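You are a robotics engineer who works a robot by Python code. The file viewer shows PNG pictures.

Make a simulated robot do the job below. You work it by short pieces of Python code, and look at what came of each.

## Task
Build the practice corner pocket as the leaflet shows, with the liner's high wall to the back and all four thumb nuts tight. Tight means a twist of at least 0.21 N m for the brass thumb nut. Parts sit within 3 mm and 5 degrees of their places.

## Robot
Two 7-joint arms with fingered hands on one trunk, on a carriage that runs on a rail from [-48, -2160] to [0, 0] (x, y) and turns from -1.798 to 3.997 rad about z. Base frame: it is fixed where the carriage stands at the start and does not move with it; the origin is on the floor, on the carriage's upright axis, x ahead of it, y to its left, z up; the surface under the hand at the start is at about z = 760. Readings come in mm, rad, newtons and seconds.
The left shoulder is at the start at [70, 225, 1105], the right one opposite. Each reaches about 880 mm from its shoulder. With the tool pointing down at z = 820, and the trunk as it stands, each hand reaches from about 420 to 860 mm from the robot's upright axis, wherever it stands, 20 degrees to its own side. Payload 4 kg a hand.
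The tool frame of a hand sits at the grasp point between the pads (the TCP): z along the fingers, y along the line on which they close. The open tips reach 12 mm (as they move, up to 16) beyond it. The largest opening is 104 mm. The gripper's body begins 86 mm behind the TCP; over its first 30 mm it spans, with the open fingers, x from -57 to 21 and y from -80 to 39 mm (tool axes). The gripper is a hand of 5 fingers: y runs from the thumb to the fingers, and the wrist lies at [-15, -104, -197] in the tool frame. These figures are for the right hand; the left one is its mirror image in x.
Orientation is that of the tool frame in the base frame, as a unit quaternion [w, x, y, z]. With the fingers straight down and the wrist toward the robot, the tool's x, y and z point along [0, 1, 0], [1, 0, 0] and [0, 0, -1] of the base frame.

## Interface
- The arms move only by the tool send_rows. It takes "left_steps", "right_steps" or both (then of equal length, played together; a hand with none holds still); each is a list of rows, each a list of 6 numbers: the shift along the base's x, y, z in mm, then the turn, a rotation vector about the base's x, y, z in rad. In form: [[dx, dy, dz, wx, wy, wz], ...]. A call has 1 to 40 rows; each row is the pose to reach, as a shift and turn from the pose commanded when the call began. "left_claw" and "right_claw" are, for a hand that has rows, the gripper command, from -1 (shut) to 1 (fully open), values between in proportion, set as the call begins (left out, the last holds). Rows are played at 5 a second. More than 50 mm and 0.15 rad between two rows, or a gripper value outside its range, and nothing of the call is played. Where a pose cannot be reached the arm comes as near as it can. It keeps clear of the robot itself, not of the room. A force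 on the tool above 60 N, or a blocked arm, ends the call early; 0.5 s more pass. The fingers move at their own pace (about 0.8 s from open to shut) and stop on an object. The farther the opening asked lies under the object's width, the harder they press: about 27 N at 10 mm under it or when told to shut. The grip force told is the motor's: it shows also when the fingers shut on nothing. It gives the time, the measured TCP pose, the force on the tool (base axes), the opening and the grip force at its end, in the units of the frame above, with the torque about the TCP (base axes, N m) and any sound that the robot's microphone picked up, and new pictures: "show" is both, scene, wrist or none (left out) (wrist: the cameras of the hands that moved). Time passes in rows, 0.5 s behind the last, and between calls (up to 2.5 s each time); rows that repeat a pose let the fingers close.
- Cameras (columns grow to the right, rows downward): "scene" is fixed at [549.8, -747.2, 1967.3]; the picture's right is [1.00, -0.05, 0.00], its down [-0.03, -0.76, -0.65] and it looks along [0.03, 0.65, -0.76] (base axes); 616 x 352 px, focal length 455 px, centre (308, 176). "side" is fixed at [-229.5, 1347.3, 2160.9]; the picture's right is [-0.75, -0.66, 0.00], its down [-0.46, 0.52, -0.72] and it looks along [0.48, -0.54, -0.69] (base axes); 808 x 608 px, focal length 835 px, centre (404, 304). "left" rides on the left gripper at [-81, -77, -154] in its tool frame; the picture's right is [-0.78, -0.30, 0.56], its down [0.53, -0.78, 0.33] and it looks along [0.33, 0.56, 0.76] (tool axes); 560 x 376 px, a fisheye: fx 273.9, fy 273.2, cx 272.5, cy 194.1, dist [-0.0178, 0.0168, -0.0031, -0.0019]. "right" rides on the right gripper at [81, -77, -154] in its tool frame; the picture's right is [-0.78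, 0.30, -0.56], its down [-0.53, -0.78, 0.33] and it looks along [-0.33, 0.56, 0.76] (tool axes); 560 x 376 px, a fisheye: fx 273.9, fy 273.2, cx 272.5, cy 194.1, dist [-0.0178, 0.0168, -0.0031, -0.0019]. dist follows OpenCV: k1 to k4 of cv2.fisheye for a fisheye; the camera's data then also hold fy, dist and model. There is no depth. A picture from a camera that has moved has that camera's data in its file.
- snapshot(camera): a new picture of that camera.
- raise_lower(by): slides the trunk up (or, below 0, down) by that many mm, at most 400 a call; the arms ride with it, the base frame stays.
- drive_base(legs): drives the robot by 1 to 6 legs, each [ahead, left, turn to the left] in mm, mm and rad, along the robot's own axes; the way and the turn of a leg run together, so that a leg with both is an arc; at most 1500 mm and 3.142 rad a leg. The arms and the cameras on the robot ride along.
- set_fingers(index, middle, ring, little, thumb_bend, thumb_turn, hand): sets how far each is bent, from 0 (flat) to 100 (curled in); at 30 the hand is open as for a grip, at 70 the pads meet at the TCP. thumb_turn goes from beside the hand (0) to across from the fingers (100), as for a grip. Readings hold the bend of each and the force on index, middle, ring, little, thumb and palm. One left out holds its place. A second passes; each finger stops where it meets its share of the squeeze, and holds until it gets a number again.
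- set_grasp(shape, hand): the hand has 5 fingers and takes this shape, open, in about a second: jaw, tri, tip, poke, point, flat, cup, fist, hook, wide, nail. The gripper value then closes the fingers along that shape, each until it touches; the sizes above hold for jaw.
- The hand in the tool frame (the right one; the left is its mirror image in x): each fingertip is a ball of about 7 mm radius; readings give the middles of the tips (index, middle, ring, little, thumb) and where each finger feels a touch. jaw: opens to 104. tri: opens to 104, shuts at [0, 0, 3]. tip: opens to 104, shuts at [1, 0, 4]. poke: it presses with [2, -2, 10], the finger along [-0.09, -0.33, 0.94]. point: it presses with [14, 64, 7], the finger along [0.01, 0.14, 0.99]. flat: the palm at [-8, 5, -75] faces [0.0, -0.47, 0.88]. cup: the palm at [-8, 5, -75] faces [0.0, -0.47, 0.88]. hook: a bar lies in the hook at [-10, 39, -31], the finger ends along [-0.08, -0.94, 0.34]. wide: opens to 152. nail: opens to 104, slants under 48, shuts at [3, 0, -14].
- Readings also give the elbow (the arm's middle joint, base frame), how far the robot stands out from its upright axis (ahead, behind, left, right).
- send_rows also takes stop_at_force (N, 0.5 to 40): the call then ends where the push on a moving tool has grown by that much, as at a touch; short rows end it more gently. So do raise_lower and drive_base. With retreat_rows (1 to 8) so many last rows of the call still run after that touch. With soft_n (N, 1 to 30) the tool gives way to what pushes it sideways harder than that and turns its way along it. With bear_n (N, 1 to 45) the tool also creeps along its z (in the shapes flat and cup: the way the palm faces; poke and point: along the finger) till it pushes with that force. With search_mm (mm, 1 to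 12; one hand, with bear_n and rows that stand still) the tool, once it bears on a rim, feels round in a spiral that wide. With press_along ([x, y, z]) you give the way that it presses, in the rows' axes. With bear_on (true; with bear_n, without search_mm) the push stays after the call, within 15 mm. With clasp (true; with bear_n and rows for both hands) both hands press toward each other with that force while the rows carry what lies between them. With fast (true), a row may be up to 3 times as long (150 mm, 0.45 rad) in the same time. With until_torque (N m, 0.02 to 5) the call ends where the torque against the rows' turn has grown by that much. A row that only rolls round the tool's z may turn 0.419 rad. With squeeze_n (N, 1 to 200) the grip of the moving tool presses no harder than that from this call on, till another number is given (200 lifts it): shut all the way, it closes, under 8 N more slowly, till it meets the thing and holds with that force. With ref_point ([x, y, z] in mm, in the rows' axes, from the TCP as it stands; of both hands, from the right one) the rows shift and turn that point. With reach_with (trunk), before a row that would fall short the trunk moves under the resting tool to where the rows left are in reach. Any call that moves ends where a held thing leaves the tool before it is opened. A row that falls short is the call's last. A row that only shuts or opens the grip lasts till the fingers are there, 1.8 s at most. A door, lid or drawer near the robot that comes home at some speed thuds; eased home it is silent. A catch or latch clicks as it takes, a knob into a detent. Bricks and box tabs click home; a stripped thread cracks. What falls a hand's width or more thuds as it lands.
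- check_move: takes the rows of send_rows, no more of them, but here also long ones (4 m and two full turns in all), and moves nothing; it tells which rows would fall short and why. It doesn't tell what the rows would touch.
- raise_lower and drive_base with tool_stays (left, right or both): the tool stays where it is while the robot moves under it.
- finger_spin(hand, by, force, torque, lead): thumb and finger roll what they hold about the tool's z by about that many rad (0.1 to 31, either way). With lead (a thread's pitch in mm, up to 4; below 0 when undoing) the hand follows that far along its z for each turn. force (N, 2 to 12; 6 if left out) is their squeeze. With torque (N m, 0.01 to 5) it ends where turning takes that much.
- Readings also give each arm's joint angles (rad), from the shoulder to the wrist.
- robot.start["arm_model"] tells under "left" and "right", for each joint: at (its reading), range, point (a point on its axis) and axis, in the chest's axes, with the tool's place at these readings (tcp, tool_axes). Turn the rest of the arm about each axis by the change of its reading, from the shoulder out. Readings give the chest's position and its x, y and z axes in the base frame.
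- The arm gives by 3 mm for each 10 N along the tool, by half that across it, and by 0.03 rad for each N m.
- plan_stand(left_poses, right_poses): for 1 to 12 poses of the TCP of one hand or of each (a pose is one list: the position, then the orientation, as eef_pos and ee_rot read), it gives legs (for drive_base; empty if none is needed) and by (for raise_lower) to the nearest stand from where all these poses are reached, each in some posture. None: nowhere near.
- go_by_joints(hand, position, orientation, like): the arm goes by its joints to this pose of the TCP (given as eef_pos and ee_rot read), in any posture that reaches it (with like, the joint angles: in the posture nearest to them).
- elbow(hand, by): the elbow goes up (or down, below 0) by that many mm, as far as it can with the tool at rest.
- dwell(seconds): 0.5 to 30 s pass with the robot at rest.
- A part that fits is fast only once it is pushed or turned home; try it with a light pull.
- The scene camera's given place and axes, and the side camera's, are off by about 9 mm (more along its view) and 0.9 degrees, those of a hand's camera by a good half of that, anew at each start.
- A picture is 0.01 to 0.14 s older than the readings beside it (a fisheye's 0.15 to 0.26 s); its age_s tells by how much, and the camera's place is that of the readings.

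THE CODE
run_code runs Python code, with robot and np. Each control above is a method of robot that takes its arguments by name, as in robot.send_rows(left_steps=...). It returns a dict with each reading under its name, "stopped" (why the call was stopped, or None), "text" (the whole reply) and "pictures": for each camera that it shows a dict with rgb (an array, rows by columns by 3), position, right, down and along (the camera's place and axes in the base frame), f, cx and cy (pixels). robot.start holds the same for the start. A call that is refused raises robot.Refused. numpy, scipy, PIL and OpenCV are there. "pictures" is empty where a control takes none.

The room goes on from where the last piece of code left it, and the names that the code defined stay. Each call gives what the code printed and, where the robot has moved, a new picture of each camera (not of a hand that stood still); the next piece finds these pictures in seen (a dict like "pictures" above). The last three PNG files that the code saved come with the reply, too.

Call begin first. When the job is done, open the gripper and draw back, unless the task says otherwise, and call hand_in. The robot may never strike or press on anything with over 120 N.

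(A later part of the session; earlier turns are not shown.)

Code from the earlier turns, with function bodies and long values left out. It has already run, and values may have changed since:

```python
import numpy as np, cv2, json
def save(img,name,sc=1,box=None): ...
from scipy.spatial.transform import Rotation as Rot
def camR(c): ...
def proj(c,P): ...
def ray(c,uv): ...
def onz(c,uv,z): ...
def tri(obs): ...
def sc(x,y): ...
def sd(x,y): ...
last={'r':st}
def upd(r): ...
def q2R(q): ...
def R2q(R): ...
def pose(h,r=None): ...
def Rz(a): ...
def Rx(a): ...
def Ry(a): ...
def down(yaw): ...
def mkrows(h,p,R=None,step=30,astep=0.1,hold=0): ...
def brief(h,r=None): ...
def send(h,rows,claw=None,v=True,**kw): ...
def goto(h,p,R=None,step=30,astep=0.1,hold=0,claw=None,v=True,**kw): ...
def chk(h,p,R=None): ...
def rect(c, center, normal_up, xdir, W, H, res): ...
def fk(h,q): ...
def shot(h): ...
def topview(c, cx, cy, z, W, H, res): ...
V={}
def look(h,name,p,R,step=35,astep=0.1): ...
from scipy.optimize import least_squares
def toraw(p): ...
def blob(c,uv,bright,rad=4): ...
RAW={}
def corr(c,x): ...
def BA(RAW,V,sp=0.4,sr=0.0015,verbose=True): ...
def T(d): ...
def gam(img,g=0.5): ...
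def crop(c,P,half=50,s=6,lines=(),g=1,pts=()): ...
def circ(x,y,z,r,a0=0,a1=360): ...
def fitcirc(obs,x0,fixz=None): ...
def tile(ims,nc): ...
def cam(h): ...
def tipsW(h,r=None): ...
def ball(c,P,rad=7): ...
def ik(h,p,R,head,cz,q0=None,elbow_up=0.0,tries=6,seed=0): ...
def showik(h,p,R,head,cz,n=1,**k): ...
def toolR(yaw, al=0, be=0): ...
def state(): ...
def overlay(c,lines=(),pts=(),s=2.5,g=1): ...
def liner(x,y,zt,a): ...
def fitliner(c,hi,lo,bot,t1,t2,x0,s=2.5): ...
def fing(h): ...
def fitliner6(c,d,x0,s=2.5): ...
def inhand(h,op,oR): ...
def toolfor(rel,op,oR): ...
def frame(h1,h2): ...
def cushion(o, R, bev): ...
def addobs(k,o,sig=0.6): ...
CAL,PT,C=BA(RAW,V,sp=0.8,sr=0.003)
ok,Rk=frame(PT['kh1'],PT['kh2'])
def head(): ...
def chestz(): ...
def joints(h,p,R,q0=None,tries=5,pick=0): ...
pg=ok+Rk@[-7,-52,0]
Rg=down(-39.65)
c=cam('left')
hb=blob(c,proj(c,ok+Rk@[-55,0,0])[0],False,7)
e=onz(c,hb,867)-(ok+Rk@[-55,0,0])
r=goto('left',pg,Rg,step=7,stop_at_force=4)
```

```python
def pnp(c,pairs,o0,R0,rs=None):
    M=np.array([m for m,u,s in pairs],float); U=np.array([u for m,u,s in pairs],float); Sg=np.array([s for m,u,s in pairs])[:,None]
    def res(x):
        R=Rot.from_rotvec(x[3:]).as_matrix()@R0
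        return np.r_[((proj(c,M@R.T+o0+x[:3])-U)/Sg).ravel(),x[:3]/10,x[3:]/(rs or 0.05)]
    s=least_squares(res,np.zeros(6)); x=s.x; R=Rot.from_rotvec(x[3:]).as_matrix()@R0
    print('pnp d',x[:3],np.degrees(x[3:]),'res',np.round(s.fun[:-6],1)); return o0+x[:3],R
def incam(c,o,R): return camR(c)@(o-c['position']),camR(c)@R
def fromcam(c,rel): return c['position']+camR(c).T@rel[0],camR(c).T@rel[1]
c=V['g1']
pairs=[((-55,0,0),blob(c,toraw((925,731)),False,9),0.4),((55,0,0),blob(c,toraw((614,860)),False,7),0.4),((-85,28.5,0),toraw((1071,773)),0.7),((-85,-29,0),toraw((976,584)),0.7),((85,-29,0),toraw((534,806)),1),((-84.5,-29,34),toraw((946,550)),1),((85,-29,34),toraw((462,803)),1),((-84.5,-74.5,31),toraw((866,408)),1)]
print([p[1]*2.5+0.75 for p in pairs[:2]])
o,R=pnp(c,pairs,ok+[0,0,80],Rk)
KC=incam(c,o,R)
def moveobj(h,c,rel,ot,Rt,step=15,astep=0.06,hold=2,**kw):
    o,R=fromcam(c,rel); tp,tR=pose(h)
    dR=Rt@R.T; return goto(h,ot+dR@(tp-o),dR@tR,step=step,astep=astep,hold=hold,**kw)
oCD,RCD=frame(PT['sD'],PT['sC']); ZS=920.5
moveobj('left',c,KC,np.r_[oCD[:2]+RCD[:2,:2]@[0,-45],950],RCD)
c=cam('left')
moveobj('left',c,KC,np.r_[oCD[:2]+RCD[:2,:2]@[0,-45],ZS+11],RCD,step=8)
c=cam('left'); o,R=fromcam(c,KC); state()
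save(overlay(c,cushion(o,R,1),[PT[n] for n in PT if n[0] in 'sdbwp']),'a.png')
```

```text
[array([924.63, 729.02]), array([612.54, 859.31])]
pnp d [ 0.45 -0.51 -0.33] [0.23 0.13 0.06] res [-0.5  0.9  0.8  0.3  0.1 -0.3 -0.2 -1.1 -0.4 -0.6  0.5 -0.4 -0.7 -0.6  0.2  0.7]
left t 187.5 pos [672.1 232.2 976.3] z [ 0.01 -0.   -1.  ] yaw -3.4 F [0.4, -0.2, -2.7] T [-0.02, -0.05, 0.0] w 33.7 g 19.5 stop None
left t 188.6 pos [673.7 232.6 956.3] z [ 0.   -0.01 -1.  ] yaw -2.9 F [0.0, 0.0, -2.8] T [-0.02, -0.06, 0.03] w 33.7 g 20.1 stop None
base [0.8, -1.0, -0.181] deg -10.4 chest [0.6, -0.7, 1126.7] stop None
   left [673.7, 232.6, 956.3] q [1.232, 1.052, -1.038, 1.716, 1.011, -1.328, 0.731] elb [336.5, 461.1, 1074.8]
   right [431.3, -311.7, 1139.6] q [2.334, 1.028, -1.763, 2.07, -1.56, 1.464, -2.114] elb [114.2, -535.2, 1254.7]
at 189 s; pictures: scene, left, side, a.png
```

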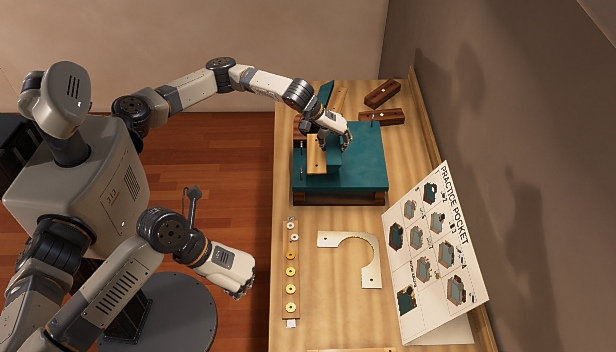

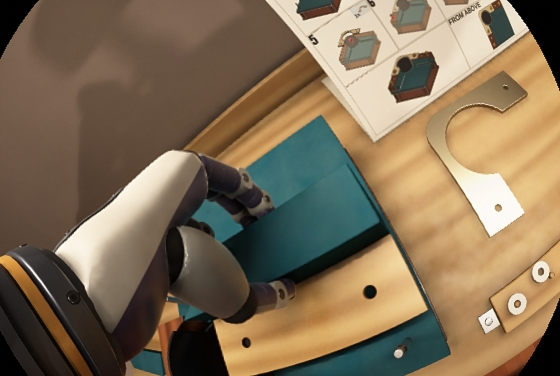

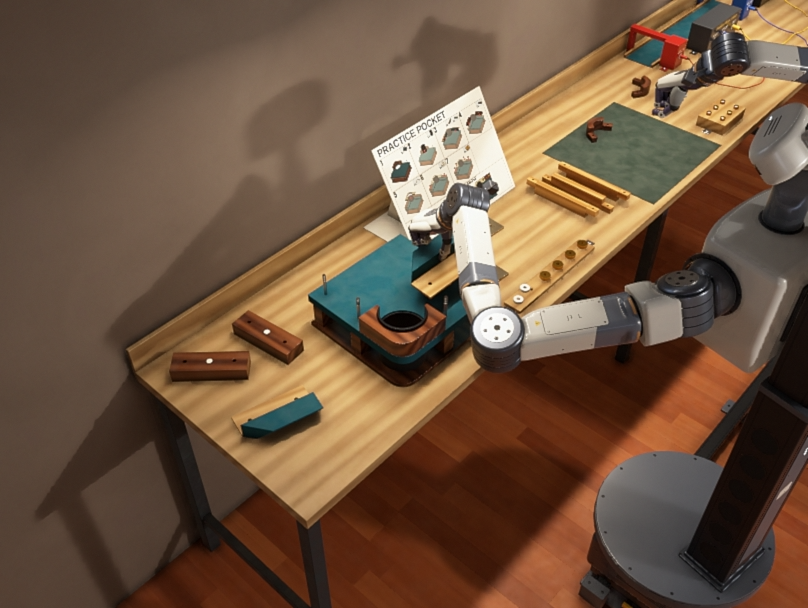

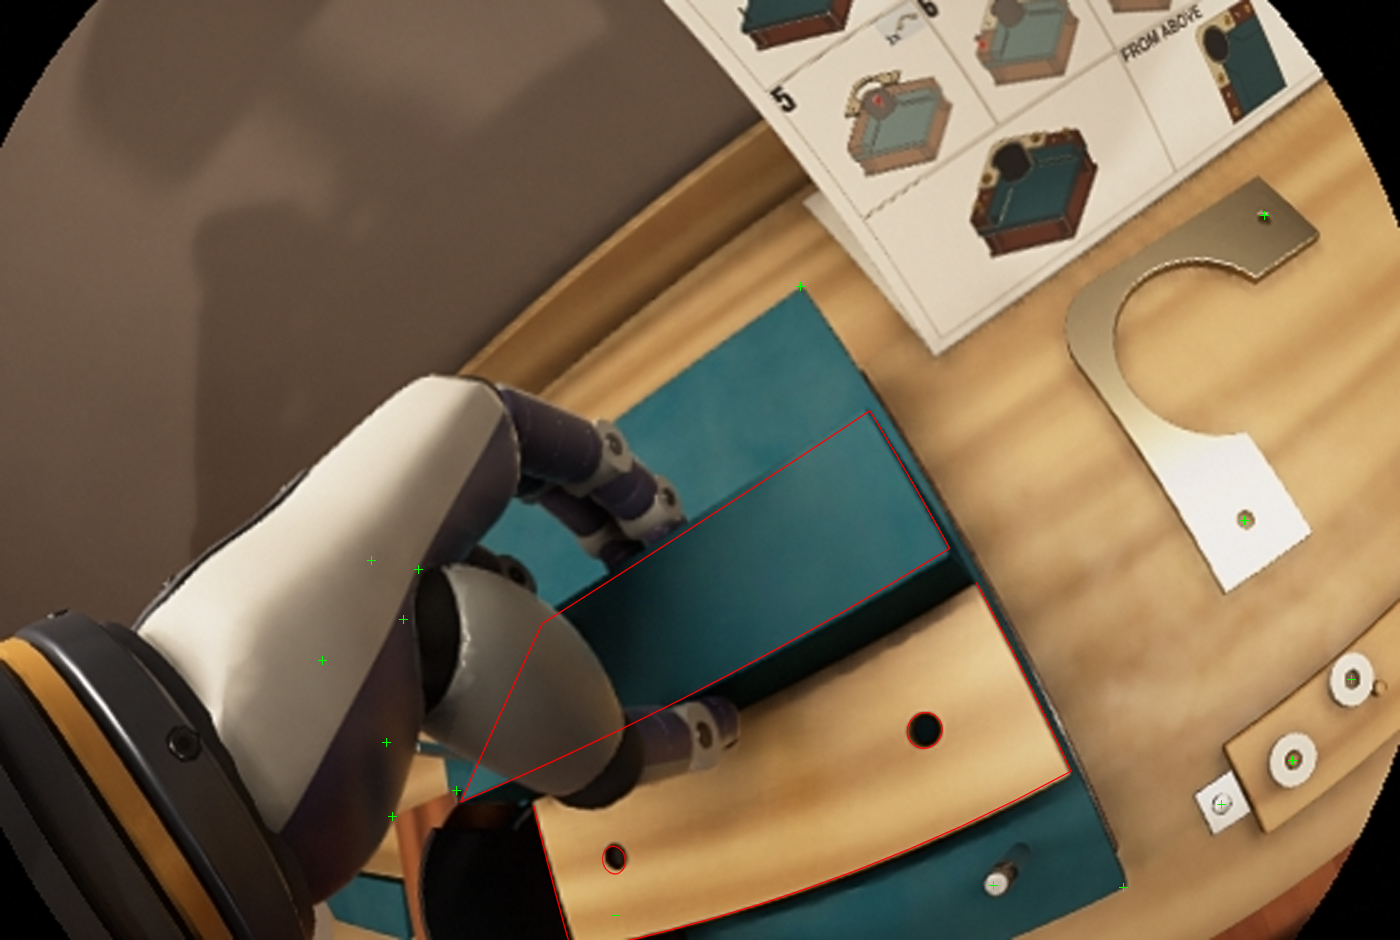

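```python
print(onz(c,toraw((996,884)),ZS),PT['sD'])
moveobj('left',c,KC,np.r_[oCD[:2],ZS+10],RCD,step=10)
def studview(c,o,R,studs,half=22,s=14,g=0.6):
    ims=[]
    for x,n in studs:
        P=PT[n]; ims.append(crop(c,o+R@np.array(x,float),half,s,[circ(P[0],P[1],P[2],4)],g,[o+R@np.array(x,float)]))
        print(n,'hole-stud',(o+R@np.array(x,float)-P))
    return ims
def landm(c,names,half=22,s=7): return [crop(c,PT[n],half,s,[],0.8,[PT[n]]) for n in names]
c=cam('left'); o,R=fromcam(c,KC)
save(tile(studview(c,o,R,[((-55,0,0),'sD'),((55,0,0),'sC')])+[tile(landm(c,['screw','w1','ph1','deckPM']),2)],3),'a.png')
```

```text
[572.53 190.03 920.5 ] [572.8  190.67 922.16]
left t 190.2 pos [626.9 237.2 955.8] z [-0.   -0.01 -1.  ] yaw -3.3 F [-1.1, 0.0, -2.3] T [0.0, -0.04, 0.02] w 33.5 g 19.9 stop None
sD hole-stud [0.31 1.68 9.08]
sC hole-stud [0.76 2.03 8.3 ]
at 190 s; pictures: scene, left, side, a.png
```

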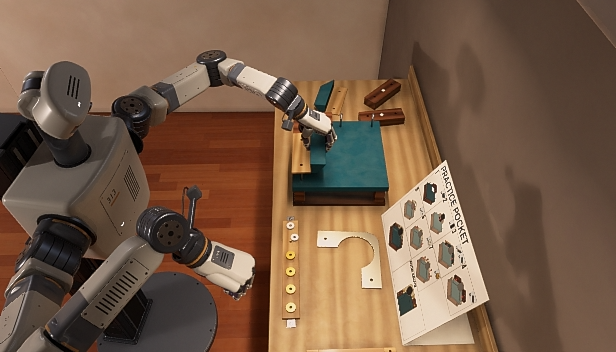

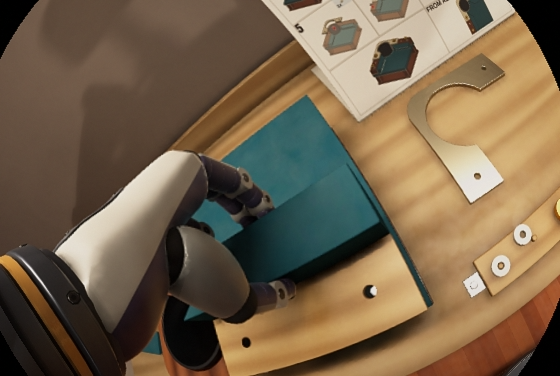

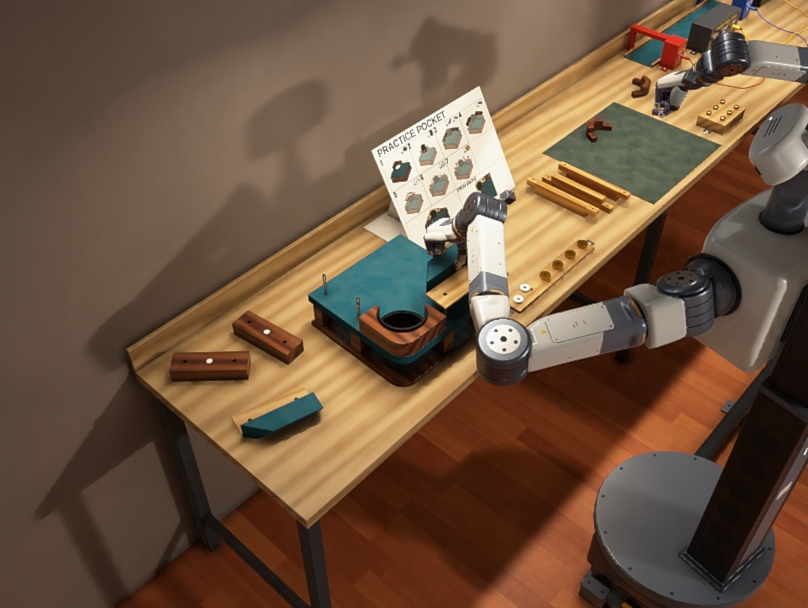

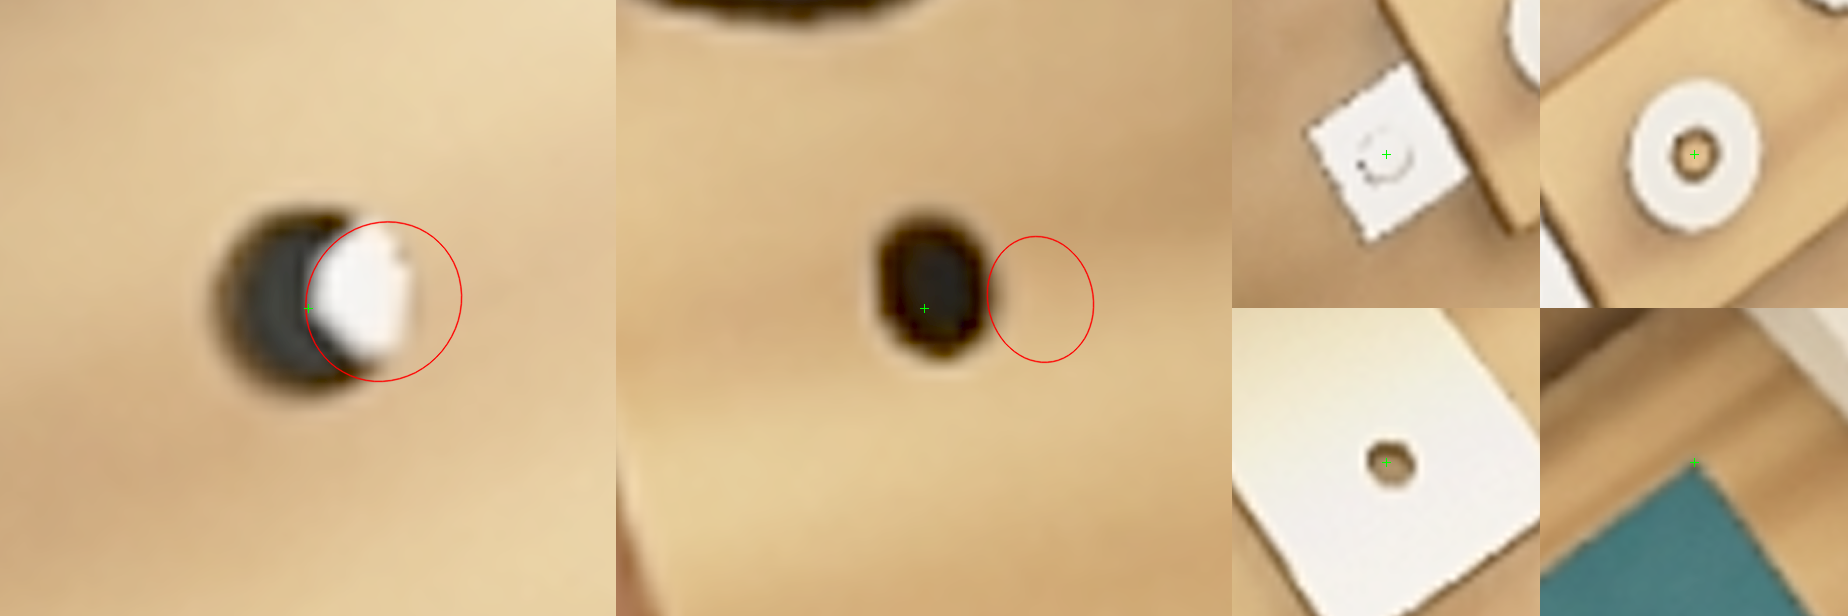

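```python
def trim(h,rel,ot,Rt,n=4,tol=0.45,atol=0.3,fixz=False):
    for i in range(n):
        c=cam(h); o,R=fromcam(c,rel); e=ot-o; w=Rot.from_matrix(Rt@R.T).as_rotvec()
        if fixz: e[2]=0
        print(' trim',e,np.degrees(w))
        if np.linalg.norm(e[:2])<tol and abs(np.degrees(w[2]))<atol and abs(e[2])<1.5 and np.degrees(np.linalg.norm(w[:2]))<0.8: return c
        tp,tR=pose(h); d=e+np.cross(w,tp-o)
        send(h,[list(np.r_[d,w]*0.85)]*3,v=False)
    c=cam(h); o,R=fromcam(c,rel); print(' trim end',ot-o,np.degrees(Rot.from_matrix(Rt@R.T).as_rotvec())); return c
c=trim('left',KC,np.r_[oCD[:2],ZS+10],RCD)
r=send('left',[[0,0,-1.5*(i+1),0,0,0] for i in range(14)],stop_at_force=2.5); fing('left')
c=cam('left'); o,R=fromcam(c,KC); print(o)
save(tile(studview(c,o,R,[((-55,0,0),'sD'),((55,0,0),'sC')])+[tile(landm(c,['screw','w1','ph1','deckPM']),2)],3),'a.png')
```

```text
trim [-0.53 -1.86 -0.6 ] [ 0.14 -0.23  0.22]
 trim [ 0.46 -0.42 -1.12] [0.22 0.23 0.19]
 trim [-0.13  0.1   0.92] [-0.36 -0.21 -0.29]
left t 194.6 pos [627.7 233.3 934.9] z [ 0.  0. -1.] yaw -2.9 F [0.5, -0.3, -0.8] T [-0.02, 0.03, 0.02] w 33.5 g 20.1 stop None
  bend [58.0, 58.0, 100.0, 100.0, 55.0, 100.0] ff [7.9, 8.0, 0.1, 0.1, 18.7, 0.0] w 33.5 g 20.1
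  tips [[-7.8, 22.5, 4.2], [8.0, 23.3, 3.9], [24.8, -4.4, -66.5], [36.6, -5.2, -69.4], [-0.1, -28.8, 2.7]]
   left_touch [[-9.7, 21.2, -3.3], [8.4, 18.7, 0.6], None, None, [-0.5, -23.9, 3.0]]
[575.48 244.77 910.58]
sD hole-stud [  0.18  -0.84 -11.91]
sC hole-stud [ -0.34  -0.45 -11.75]
at 195 s; pictures: scene, left, side, a.png
```

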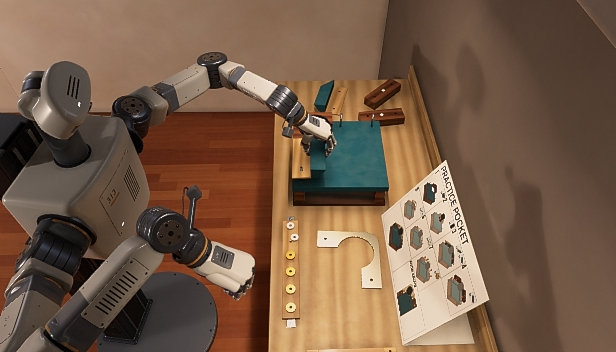

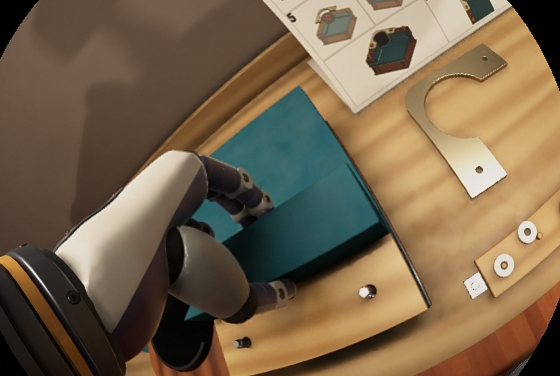

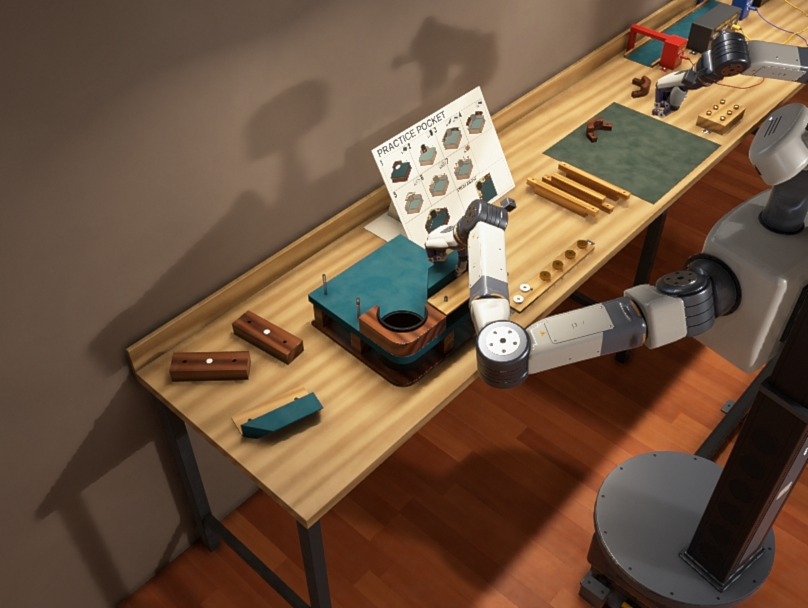

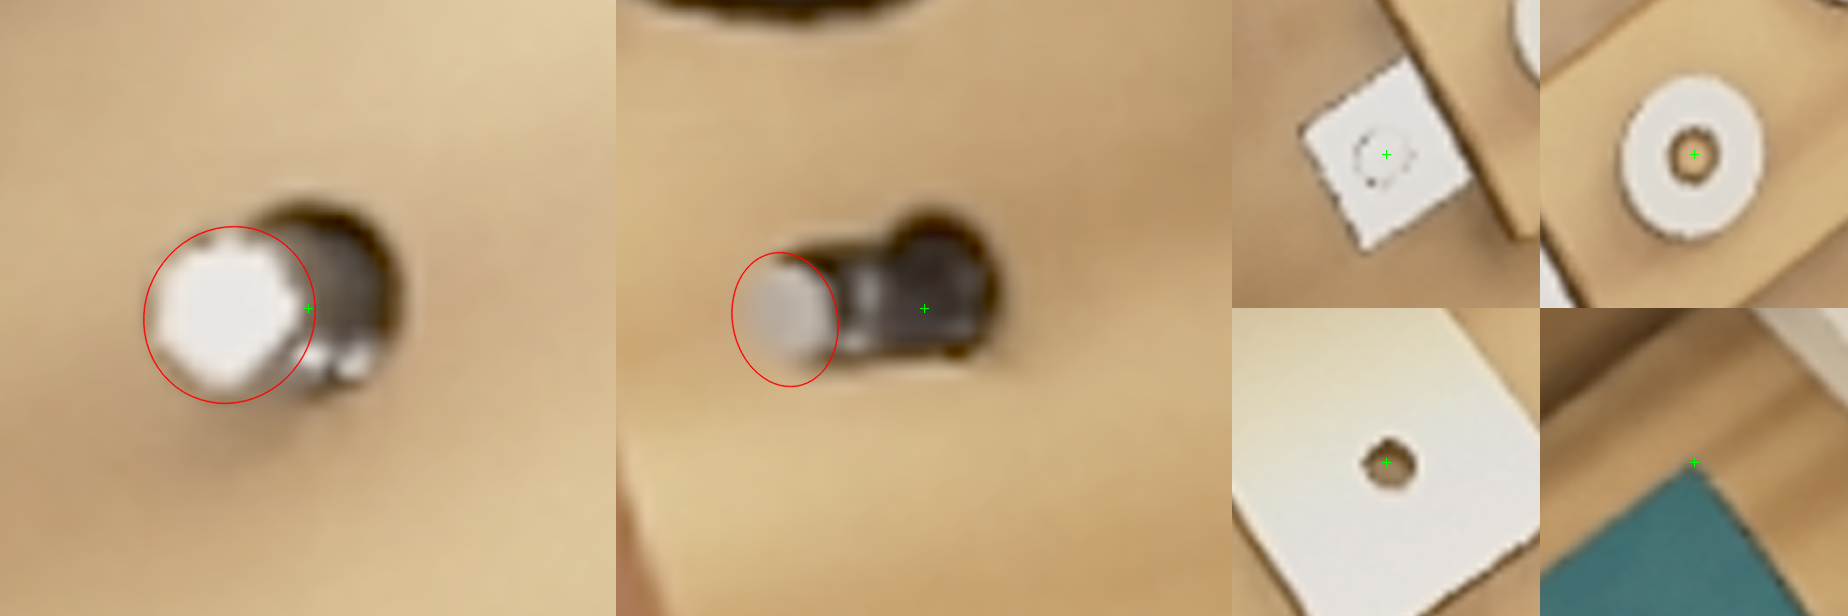

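```python
def lower(h,zt,f=4,step=2.5,extra=4):
    z=pose(h)[0][2]; n=int(np.ceil((z-zt+extra)/step))
    return send(h,[[0,0,-step*(i+1),0,0,0] for i in range(n)],stop_at_force=f)
r=lower('left',891.5,4); fing('left')
if pose('left')[0][2]<894:
    send('left',[[0]*6]*4,claw=0.15)
    send('left',[[0,0,10*(i+1),0,0,0] for i in range(9)]+[[0,0,90,0,0,0]]*2)
    c=cam('left'); save(overlay(c,cushion(np.r_[oCD[:2],866],RCD,1)),'a.png')
```

```text
left t 195.8 pos [625.5 234.6 933.3] z [ 0.  0. -1.] yaw -2.9 F [-2.5, -0.2, -3.5] T [-0.01, 0.02, 0.0] w 32.7 g 19.6 stop stopped in row 3 (left hand): the force on the tool changed by as much as was asked; the commanded pose now lies on the row's line, as far along as the tool got
  bend [58.0, 58.0, 100.0, 100.0, 55.0, 100.0] ff [7.5, 7.3, 0.0, 0.0, 20.2, 0.0] w 32.7 g 19.6
  tips [[-7.8, 22.5, 4.2], [8.0, 23.3, 3.9], [24.8, -4.4, -66.5], [36.6, -5.2, -69.4], [-0.1, -28.8, 2.7]]
   left_touch [[-8.9, 21.5, -2.9], [9.0, 19.4, 0.9], None, None, [0.7, -24.0, 2.7]]
at 196 s; pictures: scene, side
```

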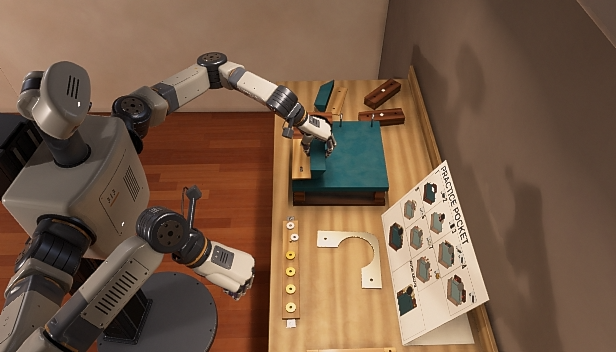

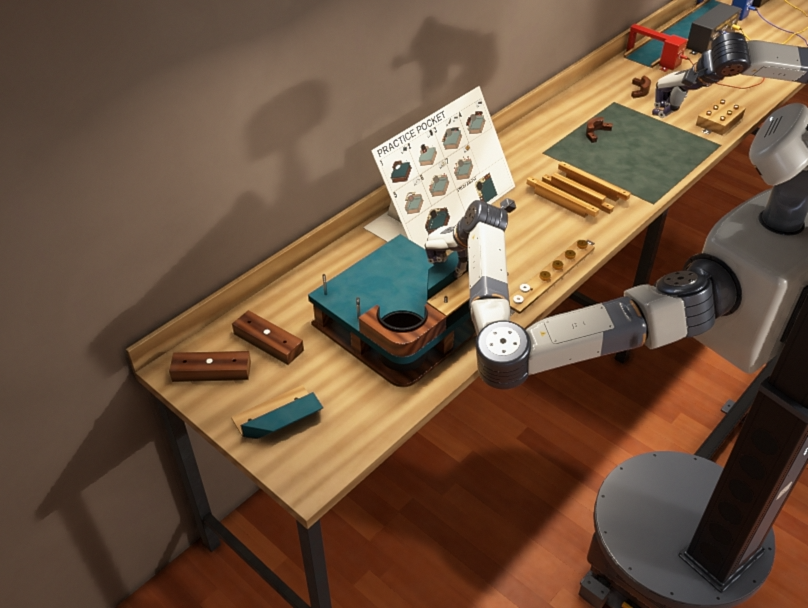

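```python
send('left',[[-0.8,-0.8,0.5,0,0,0]]*3); print(last['r'].get('left_mean force'))
r=lower('left',891.5,4,step=2); fing('left')
c=cam('left'); o,R=fromcam(c,KC); print(o)
save(overlay(c,cushion(o,R,1)),'a.png')
```

```text
left t 196.4 pos [625.1 234.8 933.7] z [ 0.  0. -1.] yaw -2.9 F [-1.3, 0.8, -1.9] T [-0.03, -0.03, -0.01] w 32.7 g 20.2 stop None
[-0.25, -0.09, -2.4]
left t 201.4 pos [624.2 233.5 893.4] z [-0.  0. -1.] yaw -2.8 F [-0.7, 0.7, -0.2] T [-0.02, 0.2, 0.0] w 33.8 g 20.2 stop stopped in row 22 (left hand): the force on the tool changed by as much as was asked; the commanded pose now lies on the row's line, as far along as the tool got
  bend [58.0, 58.0, 100.0, 100.0, 55.0, 100.0] ff [8.2, 8.6, 0.1, 0.1, 18.8, 0.0] w 33.8 g 20.2
  tips [[-9.5, 23.0, 4.1], [8.8, 23.3, 4.4], [24.8, -4.4, -66.5], [36.6, -5.2, -69.4], [1.1, -28.2, 2.5]]
   left_touch [[-9.9, 20.5, -2.2], [9.9, 19.0, 1.1], None, None, [0.5, -22.9, 1.4]]
[573.44 243.05 868.22]
at 201 s; pictures: scene, left, side, a.png
```

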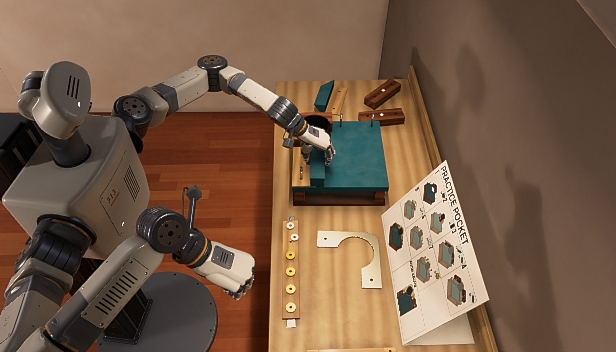

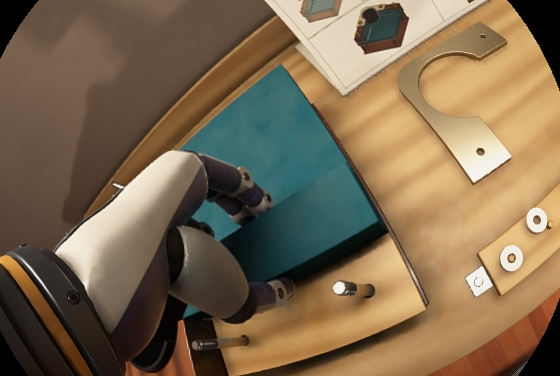

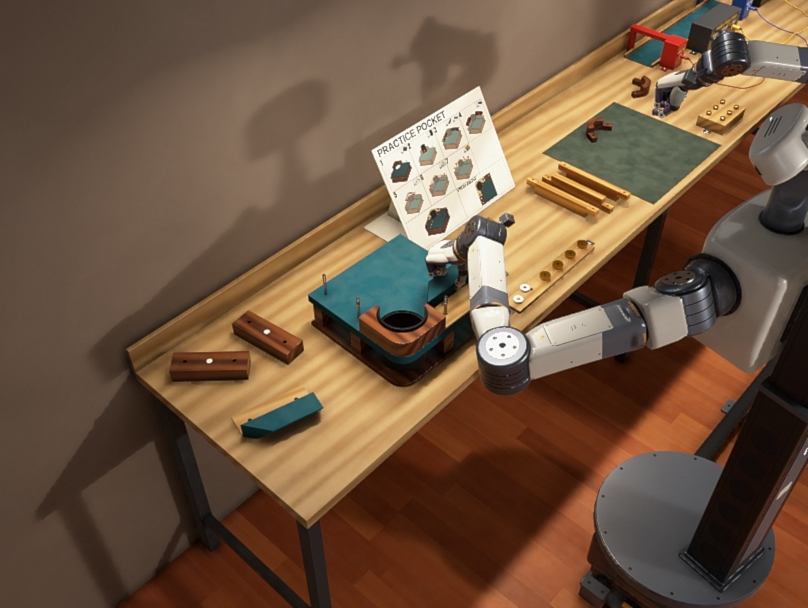

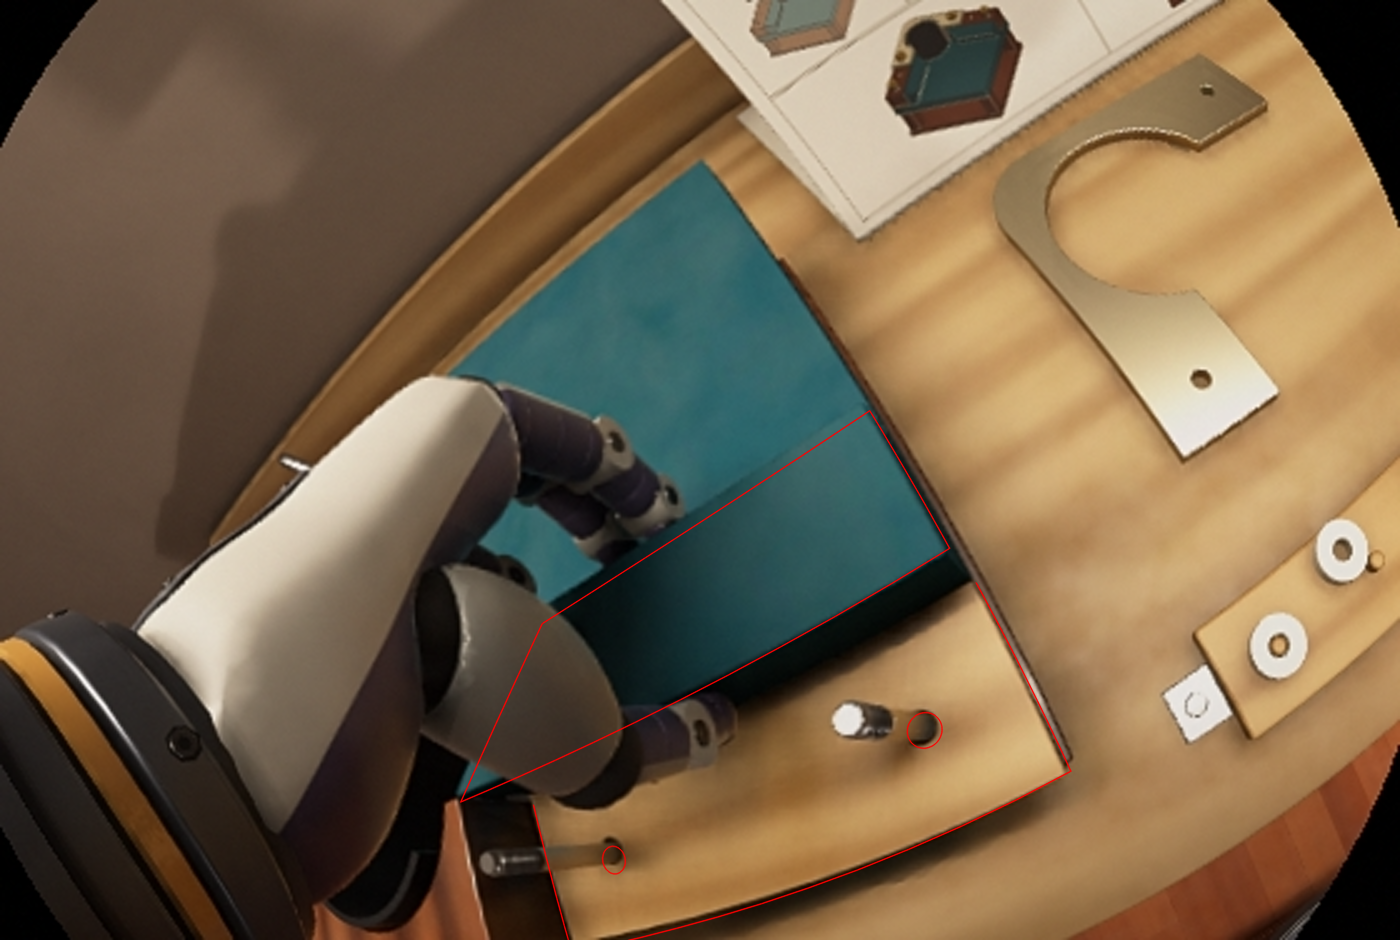

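```python
send('left',[[0]*6]*4,claw=0.15)
send('left',[[0,0,10*(i+1),0,0,0] for i in range(10)]+[[0,0,100,0,0,0]]*2)
c=cam('left'); save(overlay(c,cushion(np.r_[oCD[:2],866],RCD,1)),'a.png')
goto('left',[600,560,1010],down(15),step=30,hold=2)
c=cam('left'); o2,R2=frame(PT['c2h1'],PT['c2h2']); o2[2]=766; save(overlay(c,cushion(o2,R2,-1),[PT['dot1'],PT['dot2']]),'b.png'); state()
for al,hd in [(-22,-20),(-25,-15),(-25,-25),(-30,-20)]:
    showik('left',[684,693,793],toolR(-17.3,al),hd,1020,n=1,tries=2)
```

```text
left t 203.2 pos [624.7 233.1 893. ] z [ 0.  0. -1.] yaw -2.9 F [-0.5, 0.9, -0.3] T [-0.02, 0.01, -0.02] w 59.6 g 0.2 stop None
left t 205.7 pos [625.9 233.1 995.4] z [ 0.  0. -1.] yaw -2.8 F [0.1, 0.2, 0.6] T [-0.01, -0.02, -0.01] w 59.6 g 0.0 stop None
left t 208.6 pos [ 598.   560.8 1008. ] z [ 0. -0. -1.] yaw 14.5 F [-0.2, 0.2, -0.4] T [0.0, 0.02, 0.0] w 59.6 g 0.1 stop None
base [0.8, -1.0, -0.181] deg -10.4 chest [0.2, -1.0, 1126.2] stop None
   left [598.0, 560.8, 1008.0] q [1.108, 1.6, -0.881, 1.45, 1.372, -1.176, 0.309] elb [179.2, 541.4, 1134.2]
   right [430.8, -312.0, 1139.7] q [2.334, 1.028, -1.763, 2.07, -1.56, 1.464, -2.114] elb [114.2, -535.2, 1254.7]
err 0.0 margin 0.58 [ 0.48  1.32  0.05  0.62  1.32 -1.02 -1.09] elbow [309. 478. 955.] wrist [566. 667. 982.]
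err 0.0 margin 0.65 [ 0.71  1.24 -0.18  0.69  1.23 -0.98 -1.03] elbow [294. 486. 946.] wrist [564. 657. 978.]
err 0.0 margin 0.69 [ 1.11  1.65 -1.41  0.72  2.15 -0.69 -1.14] elbow [ 297.  485. 1026.] wrist [564. 657. 978.]
err 0.0 margin 0.81 [ 0.64  1.58 -0.87  0.85  1.87 -0.61 -0.96] elbow [ 275.  501. 1019.] wrist [559. 642. 971.]
at 209 s; pictures: scene, left, side, a.png, b.png
```

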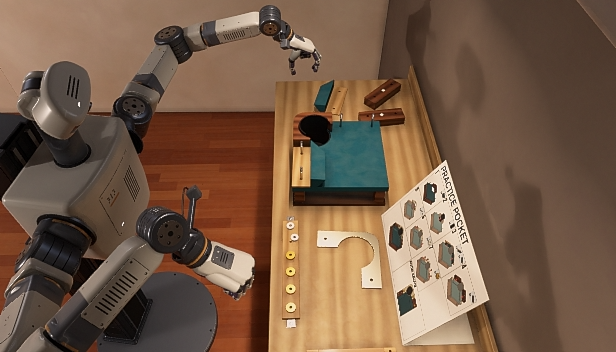

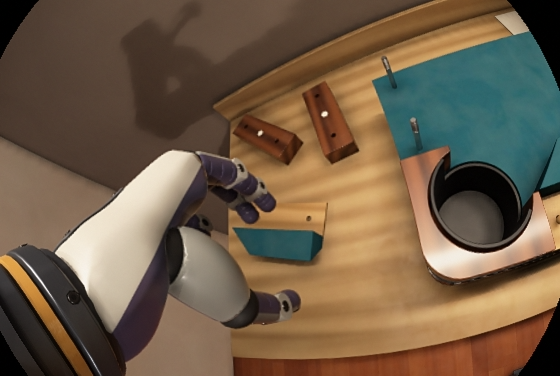

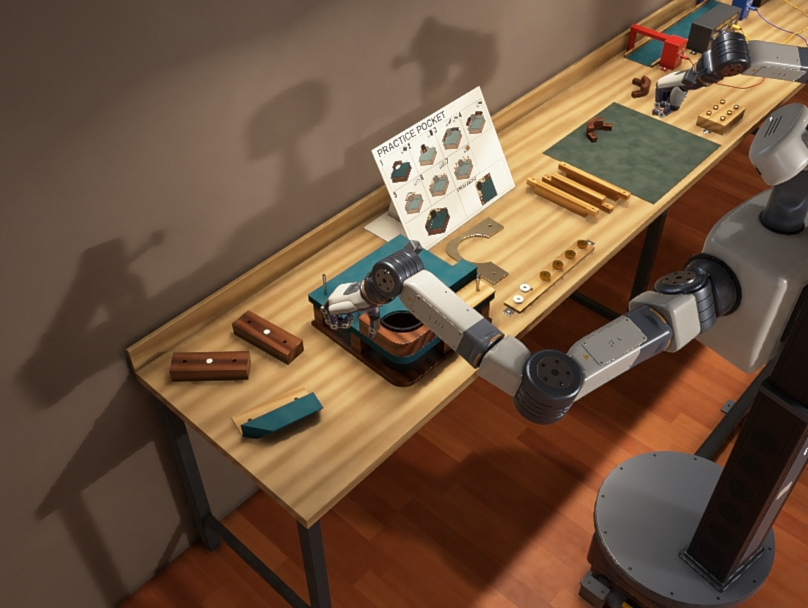

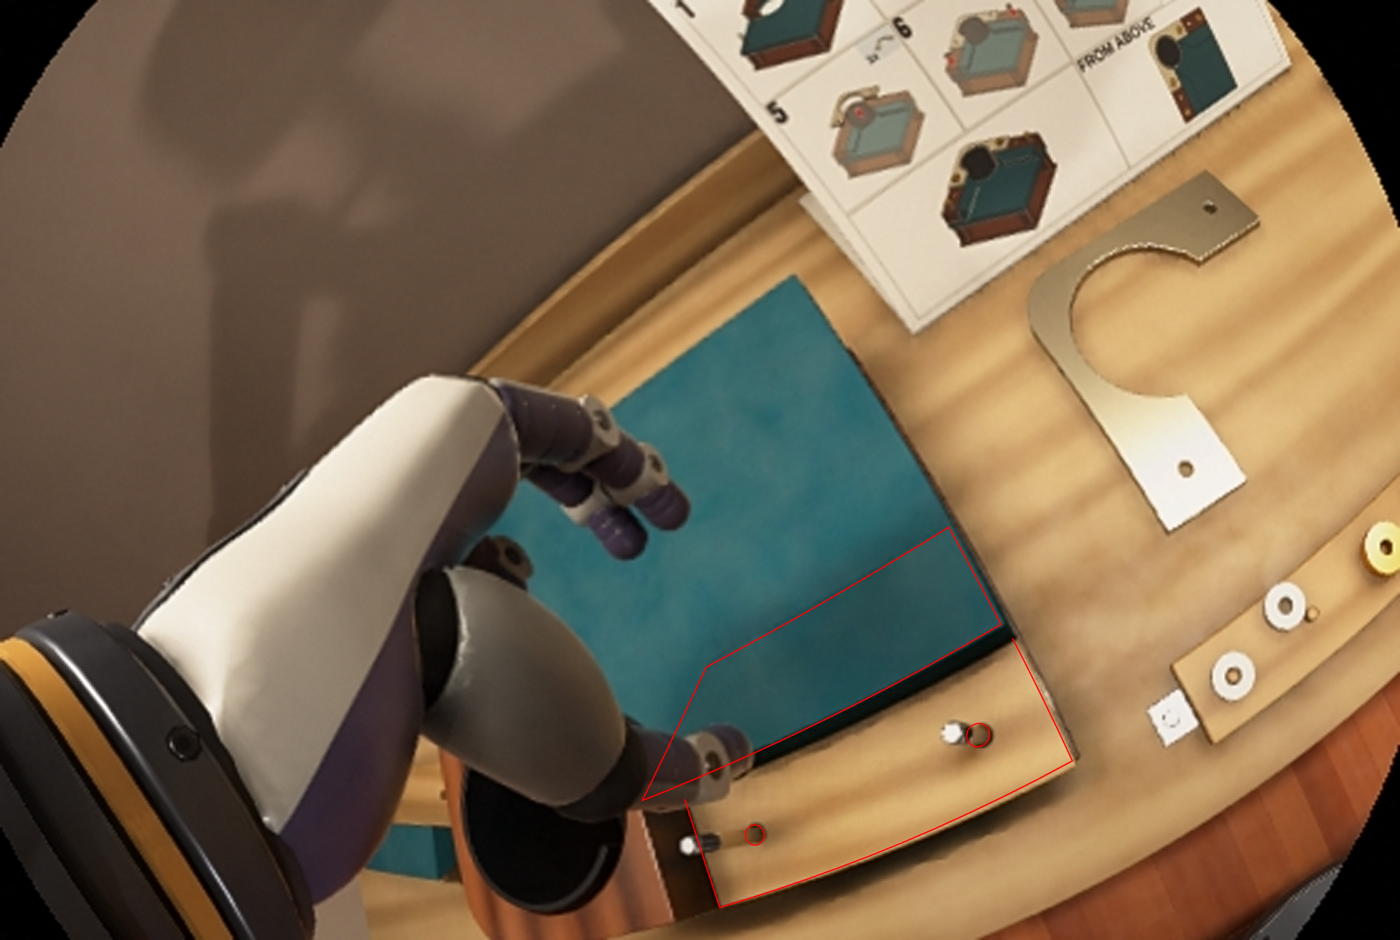

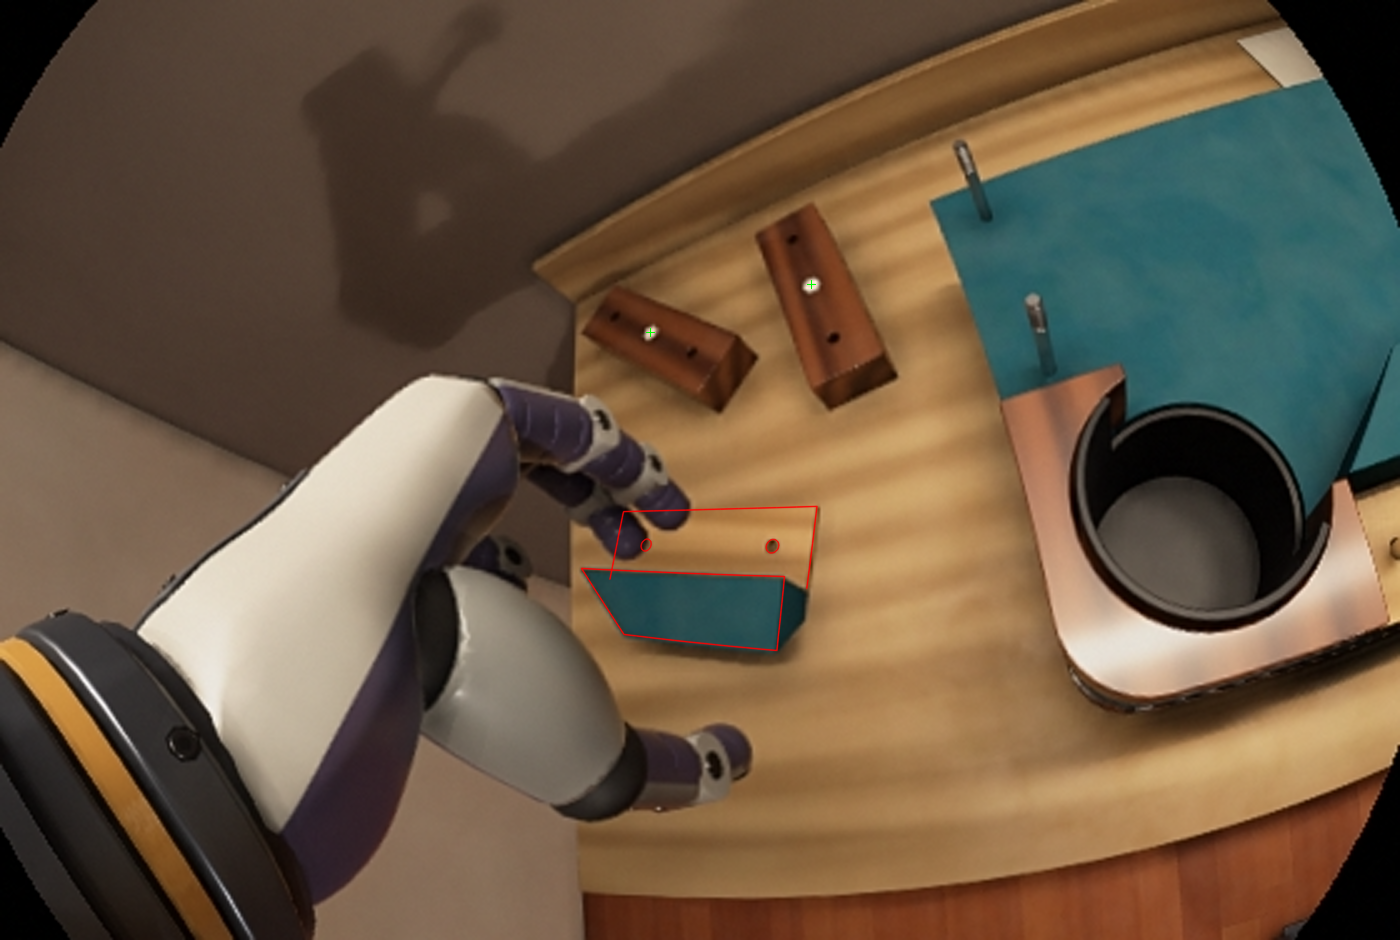

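```python
r=upd(robot.drive_base(legs=[[0,0,float(np.radians(-13))]],tool_stays='left'))
r=upd(robot.raise_lower(by=-90,tool_stays='left')); state()
yaw2=np.degrees(np.arctan2(R2[1,1],R2[0,1])); Rg=toolR(yaw2,-22,3)
pg=o2+R2@[9,-52,0]; pg[2]=792; print(pg,yaw2)
chk('left',pg,Rg)
goto('left',pg+[-10,-10,100],Rg,step=25,claw=0.45)
goto('left',pg+[0,0,45],Rg,step=12,hold=3); state()
c=cam('left'); save(overlay(c,cushion(o2,R2,-1)+[ball(c,P) for P in tipsW('left')[[0,1,4]]],[PT['dot1'],PT['dot2']]),'a.png')
```

```text
base [1.9, 0.7, -0.407] deg -23.3 chest [-0.3, -0.8, 1035.0] stop None
   left [597.6, 562.9, 1010.3] q [1.107, 1.948, -0.81, 1.391, 1.569, -1.278, 0.185] elb [192.4, 512.4, 1094.9]
   right [350.4, -398.3, 1049.9] q [2.334, 1.026, -1.756, 2.065, -1.557, 1.47, -2.117] elb [-4.9, -547.8, 1167.3]
[683.98 694.08 792.  ] -17.153080916994462
every row is in reach
left fingertips at the last pose, as now bent (base frame): [[718.0, 675.0, 787.0], [723.0, 691.0, 793.0], [676.0, 699.0, 852.0], [677.0, 707.0, 862.0], [649.0, 706.0, 787.0]]
left t 215.1 pos [673.6 684.8 892.4] z [ 0.16  0.34 -0.93] yaw -18.4 F [-0.5, 0.5, -0.6] T [0.01, 0.0, -0.02] w 74.2 g 0.1 stop None
left t 216.7 pos [684.  693.5 837.7] z [ 0.16  0.34 -0.93] yaw -18.3 F [0.2, -0.6, -0.1] T [0.02, -0.02, -0.04] w 74.2 g 0.0 stop None
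base [1.9, 0.7, -0.407] deg -23.3 chest [-0.3, -0.8, 1035.0] stop None
   left [684.0, 693.5, 837.7] q [1.169, 1.604, -1.279, 0.648, 2.075, -0.829, -1.164] elb [296.3, 485.0, 1037.2]
   right [350.2, -400.4, 1049.5] q [2.334, 1.026, -1.756, 2.066, -1.557, 1.47, -2.117] elb [-4.9, -547.8, 1167.3]
at 217 s; pictures: scene, right, left, side, a.png
```

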